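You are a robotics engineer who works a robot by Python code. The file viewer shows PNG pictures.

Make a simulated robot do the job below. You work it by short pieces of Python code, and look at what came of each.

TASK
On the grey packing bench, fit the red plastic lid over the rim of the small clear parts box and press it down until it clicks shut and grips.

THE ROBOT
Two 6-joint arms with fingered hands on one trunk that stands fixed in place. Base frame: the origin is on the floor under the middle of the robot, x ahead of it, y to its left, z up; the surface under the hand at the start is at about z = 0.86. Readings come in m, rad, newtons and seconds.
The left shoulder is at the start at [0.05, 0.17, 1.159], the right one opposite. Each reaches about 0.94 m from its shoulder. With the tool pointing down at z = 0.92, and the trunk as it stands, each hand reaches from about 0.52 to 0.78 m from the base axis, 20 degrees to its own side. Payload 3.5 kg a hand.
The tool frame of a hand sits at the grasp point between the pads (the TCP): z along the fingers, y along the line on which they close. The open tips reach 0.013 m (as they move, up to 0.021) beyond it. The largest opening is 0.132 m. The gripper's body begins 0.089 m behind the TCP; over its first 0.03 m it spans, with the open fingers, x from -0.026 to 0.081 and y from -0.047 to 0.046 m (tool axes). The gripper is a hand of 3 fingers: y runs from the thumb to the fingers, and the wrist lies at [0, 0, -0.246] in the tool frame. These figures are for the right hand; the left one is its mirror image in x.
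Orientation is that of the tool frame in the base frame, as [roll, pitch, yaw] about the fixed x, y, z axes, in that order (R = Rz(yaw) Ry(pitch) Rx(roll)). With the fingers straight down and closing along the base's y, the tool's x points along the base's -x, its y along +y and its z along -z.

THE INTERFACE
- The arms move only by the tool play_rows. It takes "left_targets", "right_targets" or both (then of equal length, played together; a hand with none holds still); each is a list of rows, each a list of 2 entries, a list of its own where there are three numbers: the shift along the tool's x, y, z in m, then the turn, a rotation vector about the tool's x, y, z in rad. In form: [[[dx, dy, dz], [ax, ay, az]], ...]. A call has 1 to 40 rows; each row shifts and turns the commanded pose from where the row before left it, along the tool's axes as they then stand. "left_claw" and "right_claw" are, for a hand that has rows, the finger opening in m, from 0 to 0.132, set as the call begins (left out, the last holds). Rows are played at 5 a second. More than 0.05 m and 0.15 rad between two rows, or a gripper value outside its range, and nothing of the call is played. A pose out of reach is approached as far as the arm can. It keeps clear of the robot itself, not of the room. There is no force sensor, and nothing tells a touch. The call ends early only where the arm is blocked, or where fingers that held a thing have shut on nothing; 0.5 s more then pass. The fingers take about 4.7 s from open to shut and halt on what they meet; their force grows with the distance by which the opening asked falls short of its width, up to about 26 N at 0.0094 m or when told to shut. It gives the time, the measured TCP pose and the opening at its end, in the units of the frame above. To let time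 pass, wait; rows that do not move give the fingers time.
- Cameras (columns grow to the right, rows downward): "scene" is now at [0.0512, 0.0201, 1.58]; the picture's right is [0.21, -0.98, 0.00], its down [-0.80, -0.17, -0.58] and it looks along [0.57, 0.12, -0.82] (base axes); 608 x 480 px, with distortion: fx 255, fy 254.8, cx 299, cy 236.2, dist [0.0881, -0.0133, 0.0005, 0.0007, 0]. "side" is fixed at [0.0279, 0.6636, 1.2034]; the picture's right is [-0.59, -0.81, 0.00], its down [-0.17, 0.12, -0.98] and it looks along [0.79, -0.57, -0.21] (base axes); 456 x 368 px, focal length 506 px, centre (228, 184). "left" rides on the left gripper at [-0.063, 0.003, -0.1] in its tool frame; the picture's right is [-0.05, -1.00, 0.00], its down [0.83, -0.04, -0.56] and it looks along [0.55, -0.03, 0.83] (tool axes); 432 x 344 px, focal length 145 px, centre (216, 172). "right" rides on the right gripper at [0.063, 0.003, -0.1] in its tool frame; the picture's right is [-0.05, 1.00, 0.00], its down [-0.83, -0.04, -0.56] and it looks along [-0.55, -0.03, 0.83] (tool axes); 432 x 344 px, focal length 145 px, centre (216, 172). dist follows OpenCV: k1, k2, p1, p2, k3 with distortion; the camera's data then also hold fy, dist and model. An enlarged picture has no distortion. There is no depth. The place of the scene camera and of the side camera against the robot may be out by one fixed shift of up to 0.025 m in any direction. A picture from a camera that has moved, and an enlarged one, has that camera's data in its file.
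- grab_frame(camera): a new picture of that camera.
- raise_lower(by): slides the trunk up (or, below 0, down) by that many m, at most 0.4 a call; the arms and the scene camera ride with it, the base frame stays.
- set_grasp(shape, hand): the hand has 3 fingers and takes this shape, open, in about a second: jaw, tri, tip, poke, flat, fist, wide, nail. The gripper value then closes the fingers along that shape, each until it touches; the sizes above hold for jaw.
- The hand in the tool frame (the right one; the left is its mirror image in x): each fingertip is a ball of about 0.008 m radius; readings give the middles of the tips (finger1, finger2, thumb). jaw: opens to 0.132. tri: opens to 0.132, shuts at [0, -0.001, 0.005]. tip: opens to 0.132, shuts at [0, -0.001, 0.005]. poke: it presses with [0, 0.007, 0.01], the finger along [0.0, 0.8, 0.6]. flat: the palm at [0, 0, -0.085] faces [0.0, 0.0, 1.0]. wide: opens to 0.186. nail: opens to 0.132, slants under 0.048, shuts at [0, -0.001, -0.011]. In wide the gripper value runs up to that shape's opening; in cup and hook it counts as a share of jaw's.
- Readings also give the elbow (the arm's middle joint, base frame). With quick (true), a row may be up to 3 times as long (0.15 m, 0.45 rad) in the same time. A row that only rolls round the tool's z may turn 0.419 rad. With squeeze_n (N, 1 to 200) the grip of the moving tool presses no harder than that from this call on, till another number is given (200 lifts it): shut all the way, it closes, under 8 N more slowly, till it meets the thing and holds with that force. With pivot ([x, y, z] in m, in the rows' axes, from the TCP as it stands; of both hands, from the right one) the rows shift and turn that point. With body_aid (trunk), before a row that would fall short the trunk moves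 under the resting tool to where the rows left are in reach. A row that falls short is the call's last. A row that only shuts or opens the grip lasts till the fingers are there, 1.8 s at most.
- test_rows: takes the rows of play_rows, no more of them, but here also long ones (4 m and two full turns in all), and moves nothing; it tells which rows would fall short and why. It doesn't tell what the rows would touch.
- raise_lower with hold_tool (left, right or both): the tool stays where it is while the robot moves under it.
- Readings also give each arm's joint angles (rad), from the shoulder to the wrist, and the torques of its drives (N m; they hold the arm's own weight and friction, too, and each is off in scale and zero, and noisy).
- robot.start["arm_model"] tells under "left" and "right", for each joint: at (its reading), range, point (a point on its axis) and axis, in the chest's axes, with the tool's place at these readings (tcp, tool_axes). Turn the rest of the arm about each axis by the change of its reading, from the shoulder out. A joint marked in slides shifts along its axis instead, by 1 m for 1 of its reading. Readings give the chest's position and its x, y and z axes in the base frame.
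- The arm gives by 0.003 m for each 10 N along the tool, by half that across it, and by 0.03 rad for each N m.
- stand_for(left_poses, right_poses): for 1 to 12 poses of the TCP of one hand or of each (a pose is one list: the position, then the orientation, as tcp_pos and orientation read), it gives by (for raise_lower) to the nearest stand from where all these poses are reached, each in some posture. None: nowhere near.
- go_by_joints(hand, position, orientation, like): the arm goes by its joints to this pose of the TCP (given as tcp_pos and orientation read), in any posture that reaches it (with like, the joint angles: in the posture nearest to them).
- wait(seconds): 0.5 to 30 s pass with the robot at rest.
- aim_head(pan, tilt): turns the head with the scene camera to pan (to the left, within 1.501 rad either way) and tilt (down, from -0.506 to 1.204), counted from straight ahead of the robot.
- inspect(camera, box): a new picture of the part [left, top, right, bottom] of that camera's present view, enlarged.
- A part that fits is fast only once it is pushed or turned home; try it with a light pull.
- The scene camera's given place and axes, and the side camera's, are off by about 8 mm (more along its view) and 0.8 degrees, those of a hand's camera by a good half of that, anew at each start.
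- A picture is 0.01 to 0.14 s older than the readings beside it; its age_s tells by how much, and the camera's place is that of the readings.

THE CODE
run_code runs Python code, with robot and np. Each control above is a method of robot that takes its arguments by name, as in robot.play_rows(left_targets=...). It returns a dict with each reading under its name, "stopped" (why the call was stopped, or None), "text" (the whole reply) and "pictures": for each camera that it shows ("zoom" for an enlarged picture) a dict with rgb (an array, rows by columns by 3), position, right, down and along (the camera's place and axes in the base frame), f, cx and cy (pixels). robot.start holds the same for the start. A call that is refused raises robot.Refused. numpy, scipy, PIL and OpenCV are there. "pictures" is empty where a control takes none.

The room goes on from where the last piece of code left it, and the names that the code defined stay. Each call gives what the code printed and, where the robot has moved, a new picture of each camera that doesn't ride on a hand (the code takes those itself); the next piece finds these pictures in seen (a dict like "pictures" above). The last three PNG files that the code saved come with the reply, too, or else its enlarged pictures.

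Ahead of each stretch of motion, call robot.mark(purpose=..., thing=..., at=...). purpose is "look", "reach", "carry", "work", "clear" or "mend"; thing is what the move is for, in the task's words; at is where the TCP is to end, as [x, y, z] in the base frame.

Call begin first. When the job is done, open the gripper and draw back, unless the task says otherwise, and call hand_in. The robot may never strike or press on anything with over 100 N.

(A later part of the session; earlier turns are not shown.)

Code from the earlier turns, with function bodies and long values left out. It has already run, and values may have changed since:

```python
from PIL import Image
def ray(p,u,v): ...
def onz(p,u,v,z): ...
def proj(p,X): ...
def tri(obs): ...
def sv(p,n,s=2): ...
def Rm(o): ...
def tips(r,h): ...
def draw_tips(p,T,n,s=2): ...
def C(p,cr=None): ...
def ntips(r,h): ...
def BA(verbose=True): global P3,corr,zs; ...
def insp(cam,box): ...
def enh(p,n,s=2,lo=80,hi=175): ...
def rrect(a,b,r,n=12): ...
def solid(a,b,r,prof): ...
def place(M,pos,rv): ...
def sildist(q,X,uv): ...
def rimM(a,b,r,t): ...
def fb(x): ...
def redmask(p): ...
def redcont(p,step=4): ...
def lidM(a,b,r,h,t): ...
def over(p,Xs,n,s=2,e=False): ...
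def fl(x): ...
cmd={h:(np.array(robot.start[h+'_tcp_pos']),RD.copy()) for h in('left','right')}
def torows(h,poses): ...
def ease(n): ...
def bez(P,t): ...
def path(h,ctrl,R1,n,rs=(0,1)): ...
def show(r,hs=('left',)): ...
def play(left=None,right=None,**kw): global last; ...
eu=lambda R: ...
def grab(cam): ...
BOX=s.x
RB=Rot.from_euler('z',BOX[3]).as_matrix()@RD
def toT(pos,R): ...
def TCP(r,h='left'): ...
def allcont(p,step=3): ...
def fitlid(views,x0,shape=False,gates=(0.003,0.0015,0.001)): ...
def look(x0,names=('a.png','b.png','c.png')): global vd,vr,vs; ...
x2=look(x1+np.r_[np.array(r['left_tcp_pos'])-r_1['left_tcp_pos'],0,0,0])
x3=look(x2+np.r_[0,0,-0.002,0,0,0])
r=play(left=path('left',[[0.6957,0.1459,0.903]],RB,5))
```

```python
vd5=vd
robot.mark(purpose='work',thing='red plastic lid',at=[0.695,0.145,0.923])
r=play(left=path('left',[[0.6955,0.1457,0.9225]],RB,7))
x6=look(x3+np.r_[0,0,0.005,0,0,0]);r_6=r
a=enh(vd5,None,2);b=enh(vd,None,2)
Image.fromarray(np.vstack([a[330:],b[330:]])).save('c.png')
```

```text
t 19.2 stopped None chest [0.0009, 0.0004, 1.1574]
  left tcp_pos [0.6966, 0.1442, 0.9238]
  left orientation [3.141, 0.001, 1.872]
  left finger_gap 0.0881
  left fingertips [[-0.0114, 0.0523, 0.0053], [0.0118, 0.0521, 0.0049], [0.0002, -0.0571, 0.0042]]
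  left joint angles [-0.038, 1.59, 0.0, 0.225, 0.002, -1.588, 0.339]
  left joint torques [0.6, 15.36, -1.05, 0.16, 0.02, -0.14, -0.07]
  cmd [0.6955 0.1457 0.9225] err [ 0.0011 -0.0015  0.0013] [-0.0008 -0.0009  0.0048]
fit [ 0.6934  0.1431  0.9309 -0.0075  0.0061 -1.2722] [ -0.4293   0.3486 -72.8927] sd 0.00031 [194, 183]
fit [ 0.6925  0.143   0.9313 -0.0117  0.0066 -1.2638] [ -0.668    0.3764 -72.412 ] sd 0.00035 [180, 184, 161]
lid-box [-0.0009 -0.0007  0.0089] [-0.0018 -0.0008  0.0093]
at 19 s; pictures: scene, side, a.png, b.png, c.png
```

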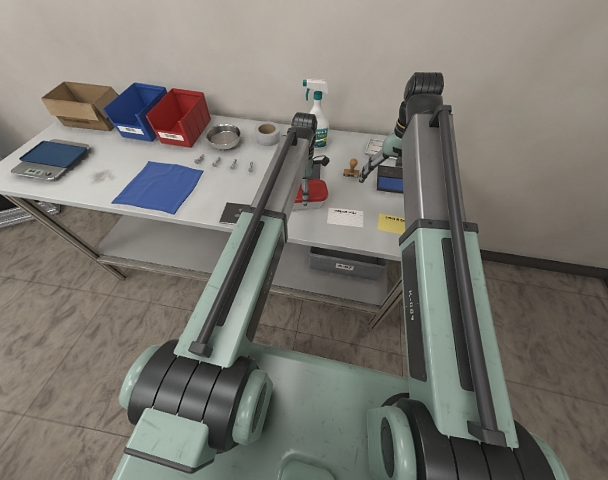

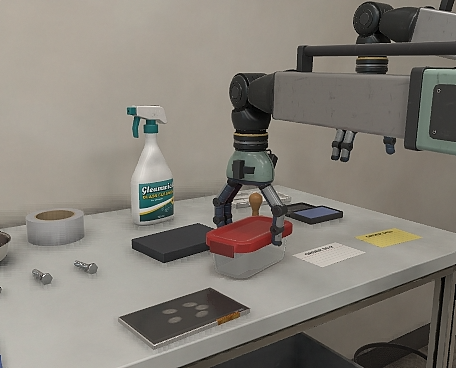

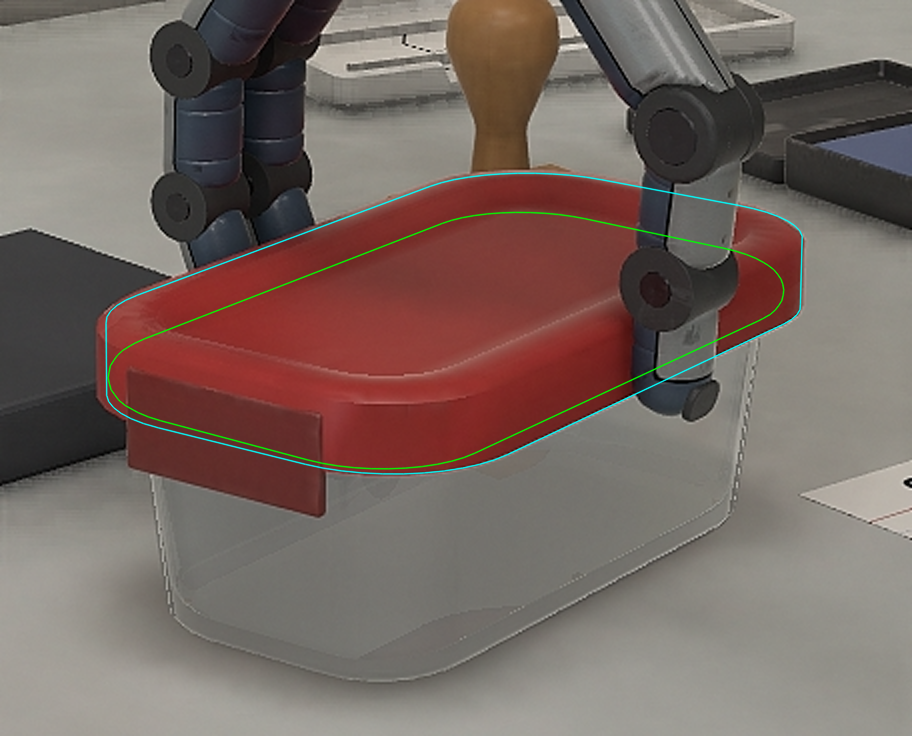

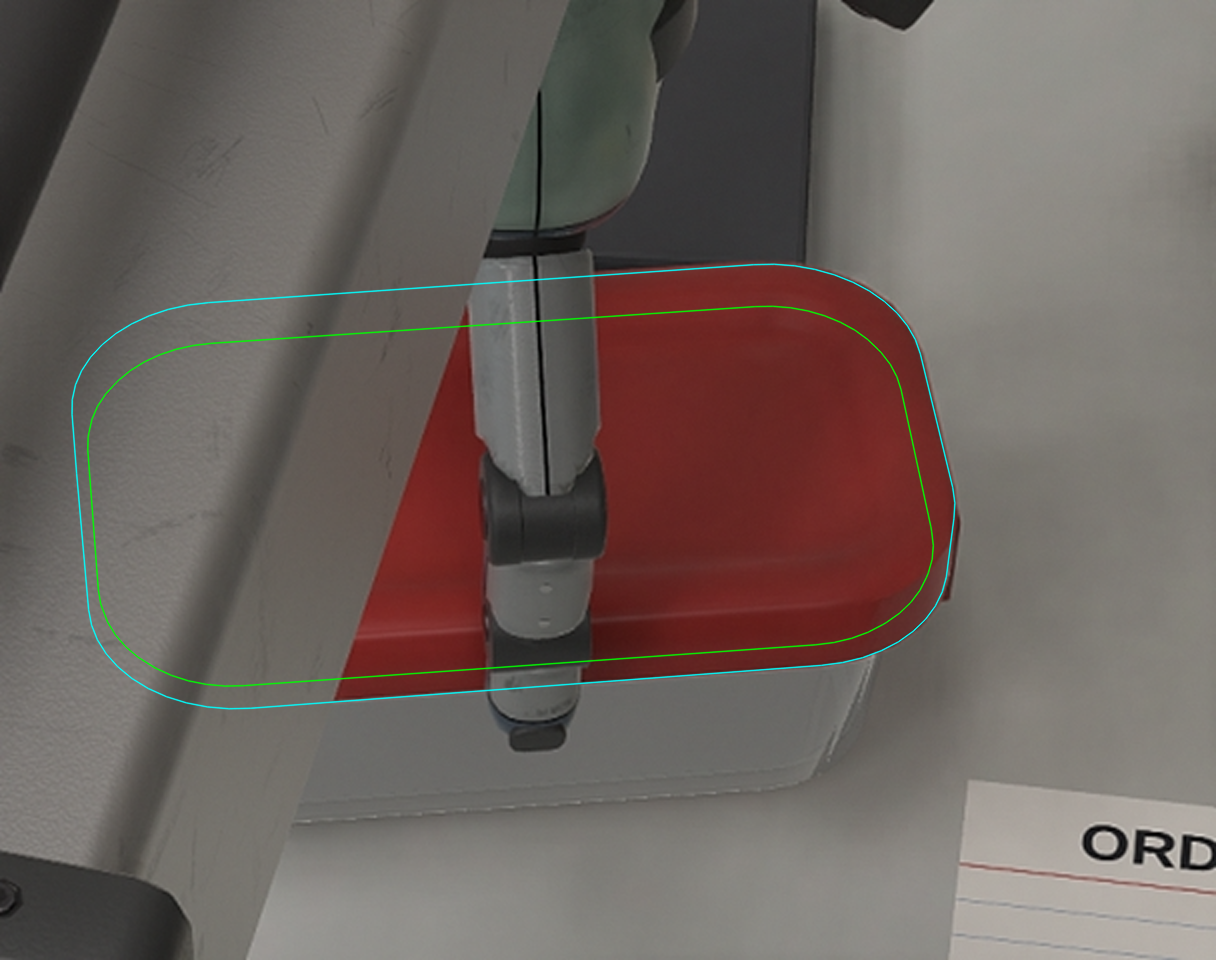

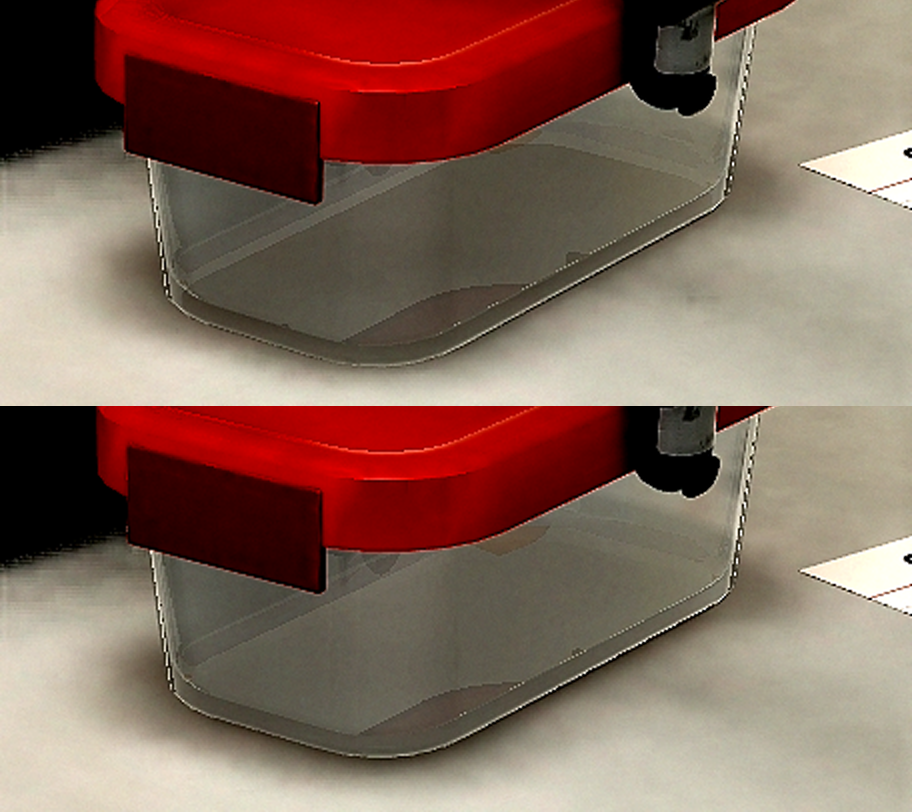

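```python
t_d=insp('side',[258,218,300,252]);t_s=insp('scene',[294,192,318,211]);t_r=insp('right',[360,85,410,125])
T6=tips(r_6,'left')
x6=fitlid([vd,vs],x3+np.r_[0,0,0.003,0,0,0])
print('tips in lid frame',(T6-x6[:3])@Rm(x6[3:6]))
for p,n in zip((t_d,t_s,t_r),'abc'):
    q=C(p);q['rgb']=np.clip(q['rgb'].astype(float)*1.6,0,255).astype(np.uint8);draw_tips(q,T6[2:],n+'.png')
```

```text
fit [ 0.6934  0.1431  0.9309 -0.0075  0.0061 -1.2722] [ -0.4293   0.3486 -72.8927] sd 0.00031 [194, 183]
tips in lid frame [[ 0.0112  0.0558 -0.0119]
 [-0.012   0.0556 -0.0117]
 [-0.0001 -0.0536 -0.0118]]
a.png [397.3431 493.1242] 100.69265015246145
b.png [582.5639 517.6651] 76.01706326879395
c.png [336.4917 311.0821] 93.01314484711382
at 19 s; pictures: a.png, b.png, c.png
```

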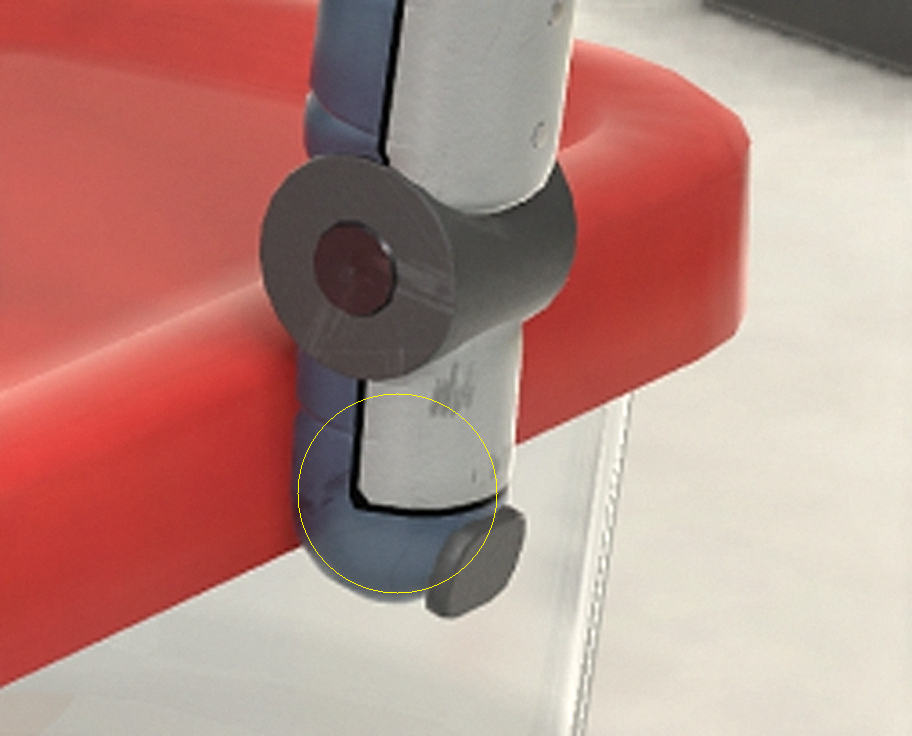

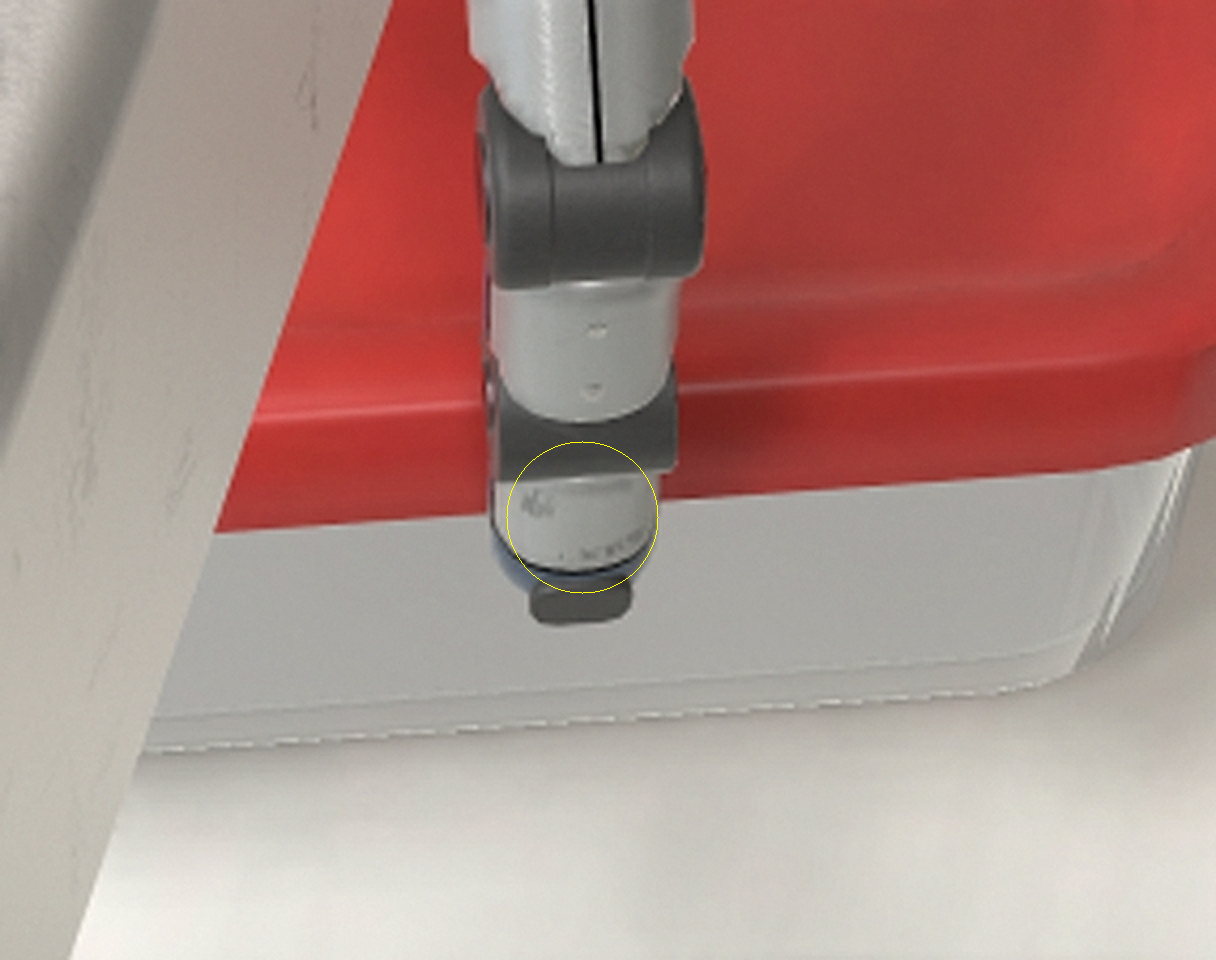

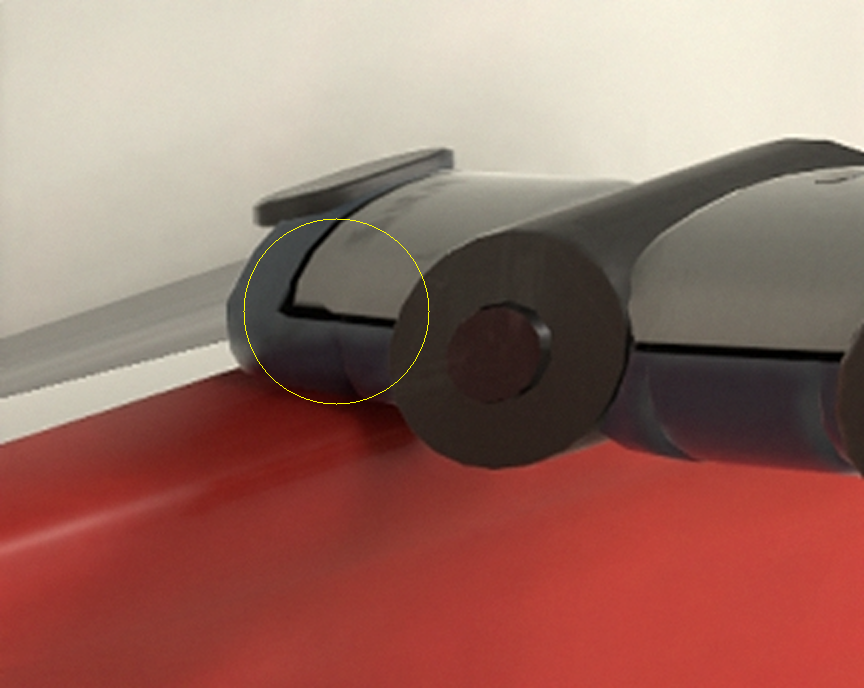

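```python
vd6=vd
robot.mark(purpose='work',thing='red plastic lid',at=[0.696,0.145,0.923])
r=play(left=[cmd['left']],left_claw=0.08,squeeze_n=5)
x7=look(x6);r_7=r
x7=fitlid([vd,vs],x6)
print('tips in lid frame',(tips(r,'left')-x7[:3])@Rm(x7[3:6]))
Image.fromarray(np.vstack([enh(v,None,2)[330:] for v in(vd5,vd6,vd)])).save('c.png')
```

```text
t 20.1 stopped None chest [0.0009, 0.0004, 1.1574]
  left tcp_pos [0.6966, 0.1442, 0.9239]
  left orientation [3.141, 0.001, 1.872]
  left finger_gap 0.0891
  left fingertips [[-0.0114, 0.0523, 0.0053], [0.0118, 0.0521, 0.0049], [-0.0005, -0.0577, 0.0038]]
  left joint angles [-0.04, 1.59, 0.0, 0.225, 0.002, -1.588, 0.34]
  left joint torques [0.25, 14.67, -0.75, -0.12, 0.03, -0.01, -0.05]
  cmd [0.6955 0.1457 0.9225] err [ 0.0011 -0.0015  0.0014] [-0.0008 -0.0009  0.0048]
fit [ 0.693   0.1429  0.931  -0.0049  0.0068 -1.273 ] [ -0.2795   0.3874 -72.9395] sd 0.00032 [197, 186]
fit [ 0.6921  0.1428  0.9313 -0.0098  0.0065 -1.2651] [ -0.5593   0.3742 -72.4854] sd 0.00034 [179, 186, 161]
lid-box [-0.0013 -0.0008  0.0089] [-0.0022 -0.0009  0.0093]
fit [ 0.693   0.1429  0.931  -0.0049  0.0068 -1.273 ] [ -0.2795   0.3874 -72.9395] sd 0.00032 [197, 186]
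tips in lid frame [[ 0.0112  0.0562 -0.012 ]
 [-0.012   0.056  -0.0118]
 [ 0.0006 -0.0538 -0.0112]]
at 20 s; pictures: scene, side, a.png, b.png, c.png
```

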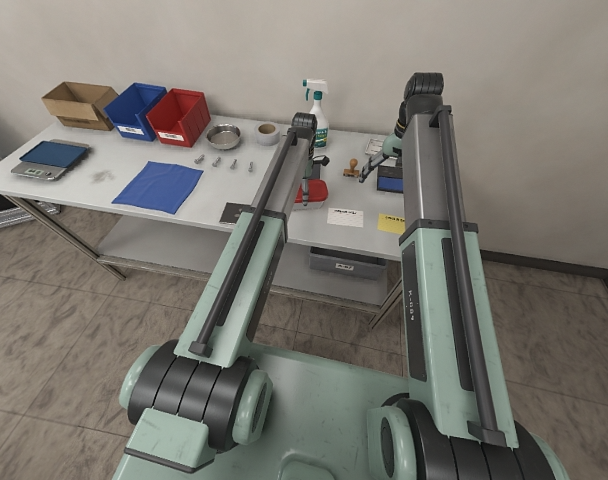

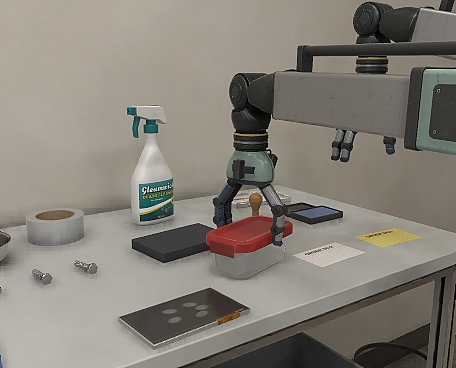

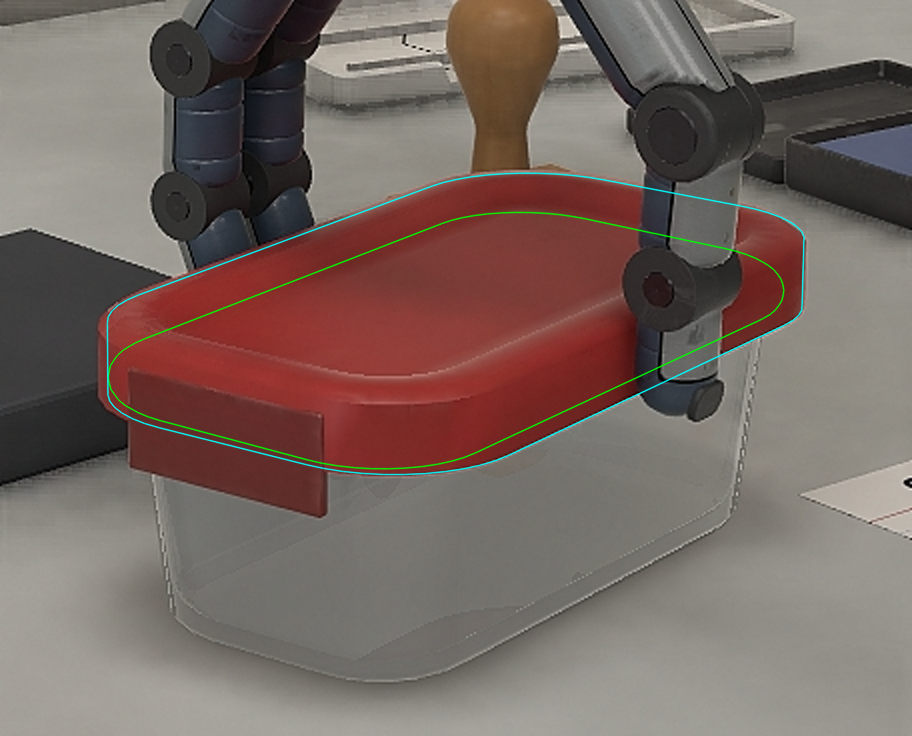

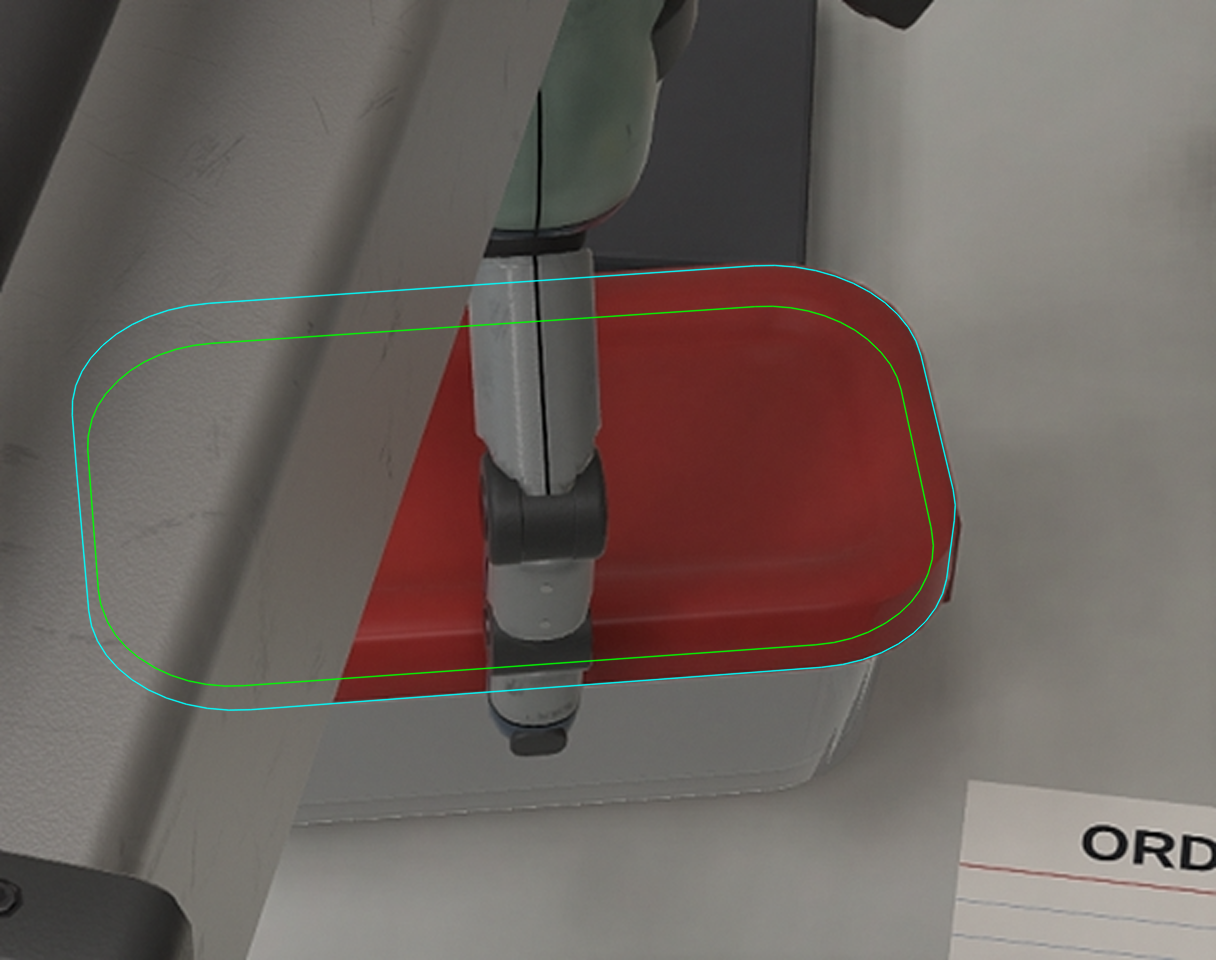

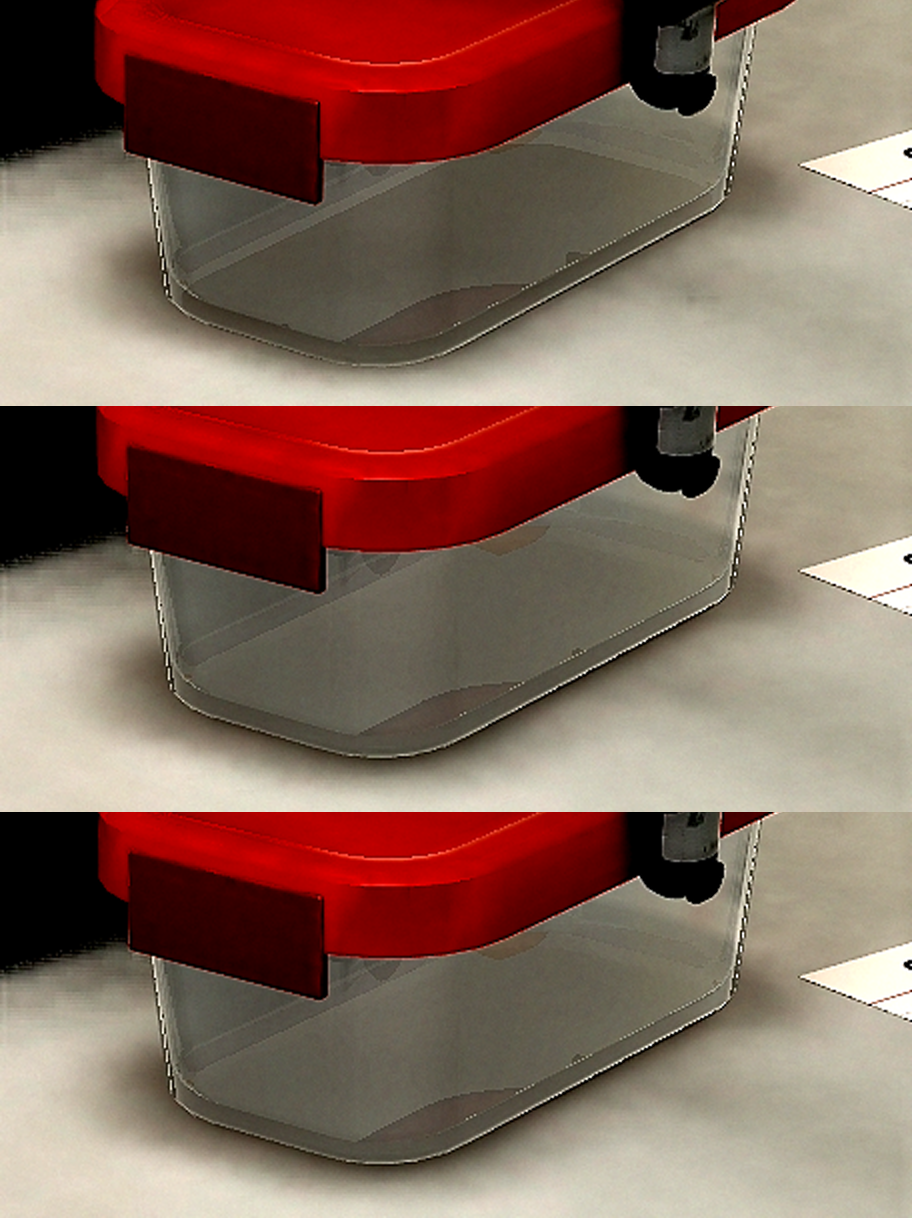

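```python
robot.mark(purpose='carry',thing='small clear parts box',at=[0.696,0.145,0.919])
r=play(left=path('left',[[0.6958,0.1459,0.9172]],RB,4))
x8=look(x3);x8=fitlid([vd,vs],x3)
if x8[2]<0.9290:
    robot.mark(purpose='clear',thing='red plastic lid',at=[0.66,0.22,1.07])
    r=play(left=[cmd['left']],left_claw=0.118,squeeze_n=200)
    r=play(left=path('left',[[0.6958,0.1459,1.0],[0.69,0.155,1.05],[0.66,0.22,1.07]],RB,9))
    vd=insp('side',[195,195,305,285]);vs=insp('scene',[272,168,338,220]);vl=grab('left')
    x9=fitlid([vd,vs],x3);print(x9[:3]-BOX[:3])
    sv(vd,'a.png');sv(vs,'b.png');sv(vl,'c.png')
```

```text
t 21.1 stopped None chest [0.0007, 0.0002, 1.1575]
  left tcp_pos [0.696, 0.1453, 0.9193]
  left orientation [3.139, 0.001, 1.872]
  left finger_gap 0.0897
  left fingertips [[-0.0114, 0.0523, 0.0053], [0.0118, 0.0521, 0.0049], [-0.0005, -0.0577, 0.0038]]
  left joint angles [-0.038, 1.585, 0.0, 0.227, 0.002, -1.581, 0.339]
  left joint torques [0.79, 12.33, -0.98, 0.85, -0.21, 0.12, 0.02]
  cmd [0.6958 0.1459 0.9172] err [ 0.0002 -0.0006  0.0021] [-0.0002 -0.0028  0.0049]
fit [ 0.6928  0.1433  0.9281  0.0003  0.0049 -1.2698] [  0.0184   0.2831 -72.7549] sd 0.00028 [183, 183]
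fit [ 0.6922  0.1433  0.9284 -0.0047  0.0035 -1.2661] [ -0.2675   0.1989 -72.5411] sd 0.00035 [179, 184, 161]
lid-box [-0.0015 -0.0004  0.0061] [-0.0021 -0.0004  0.0063]
fit [ 0.6928  0.1433  0.9281  0.0003  0.0049 -1.2698] [  0.0184   0.2831 -72.7549] sd 0.00028 [183, 183]
t 22.5 stopped None chest [0.0009, 0.0003, 1.1574]
  left tcp_pos [0.6958, 0.1452, 0.9179]
  left orientation [3.141, 0.001, 1.872]
  left finger_gap 0.1165
  left fingertips [[-0.0125, 0.0668, 0.0045], [0.0125, 0.0667, 0.0053], [-0.0005, -0.0676, 0.0038]]
  left joint angles [-0.038, 1.581, 0.0, 0.227, 0.002, -1.581, 0.339]
  left joint torques [0.51, 14.68, -0.77, -0.13, 0.02, -0.06, 0.01]
  cmd [0.6958 0.1459 0.9172] err [ 0.     -0.0007  0.0007] [-0.0008 -0.0009  0.0048]
t 24.8 stopped None chest [0.0008, 0.0004, 1.1574]
  left tcp_pos [0.6614, 0.2181, 1.071]
  left orientation [3.141, 0.001, 1.872]
  left finger_gap 0.1165
  left fingertips [[-0.0125, 0.0668, 0.0045], [0.0125, 0.0667, 0.0053], [-0.0005, -0.0676, 0.0038]]
  left joint angles [0.079, 1.826, 0.0, 0.213, 0.002, -1.826, 0.222]
  left joint torques [0.87, 14.36, -0.88, 5.36, -0.09, -0.16, -0.04]
  cmd [0.66 0.22 1.07] err [ 0.0014 -0.0019  0.001 ] [-0.0008 -0.0009  0.0048]
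fit [ 0.6923  0.144   0.9282  0.0075  0.0011 -1.2732] [  0.4292   0.0605 -72.9481] sd 0.00034 [236, 364]
[-0.002   0.0003  0.0061]
at 25 s; pictures: scene, side, a.png, b.png, c.png
```

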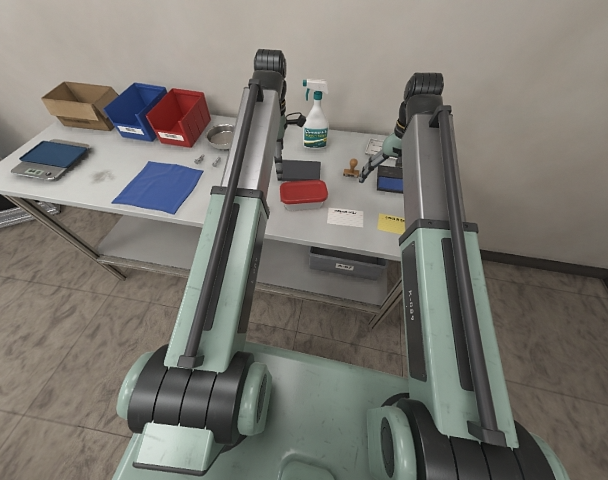

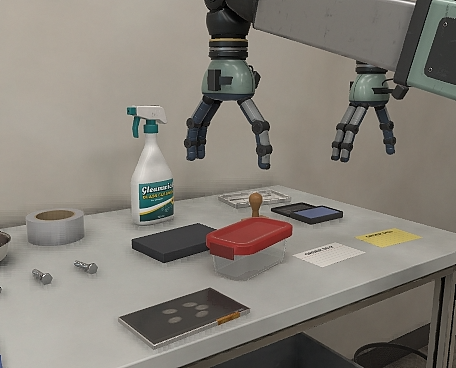

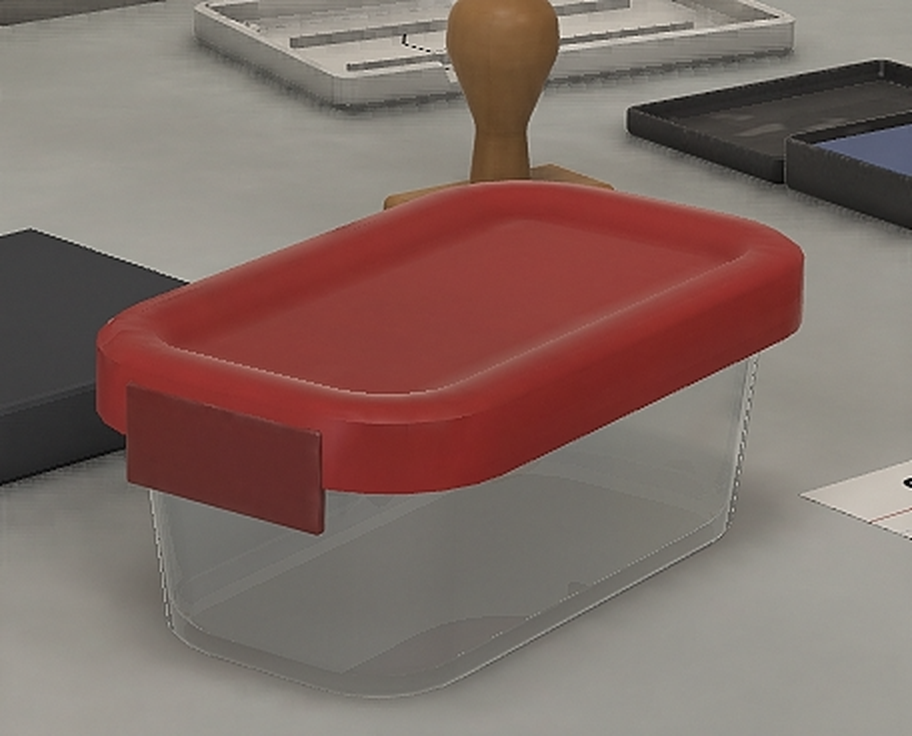

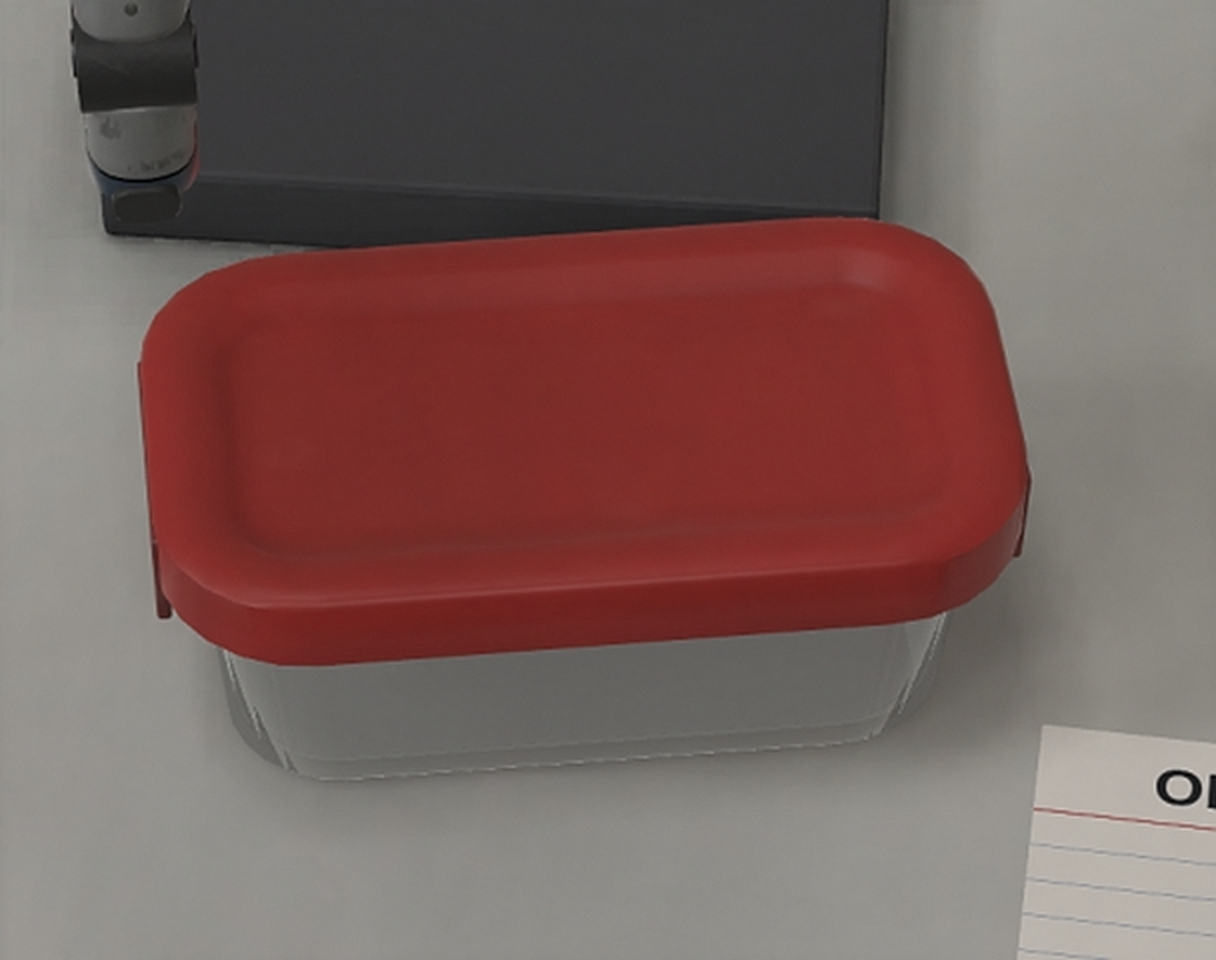

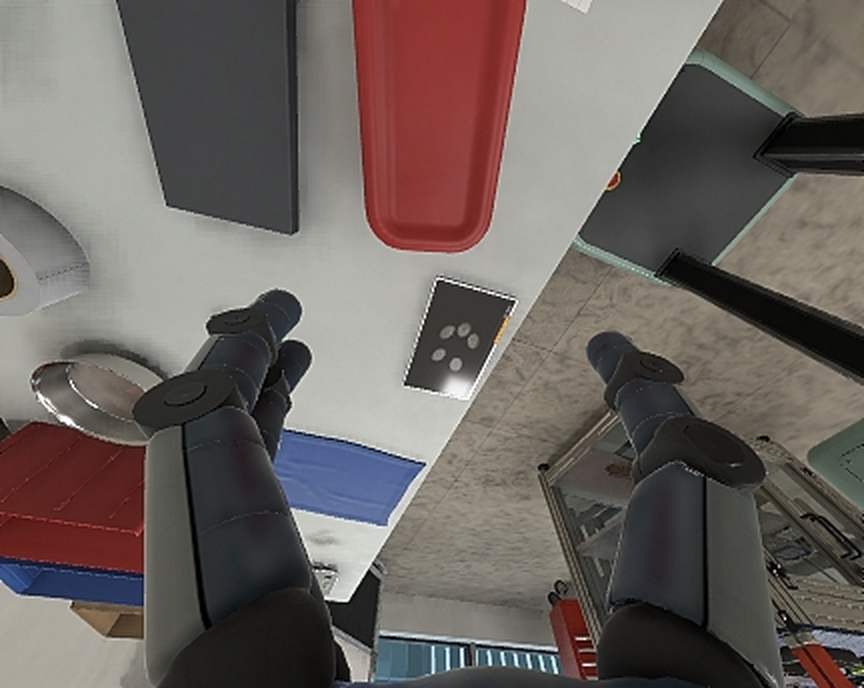

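Request:
hand_in()

```text
Handed in.
```

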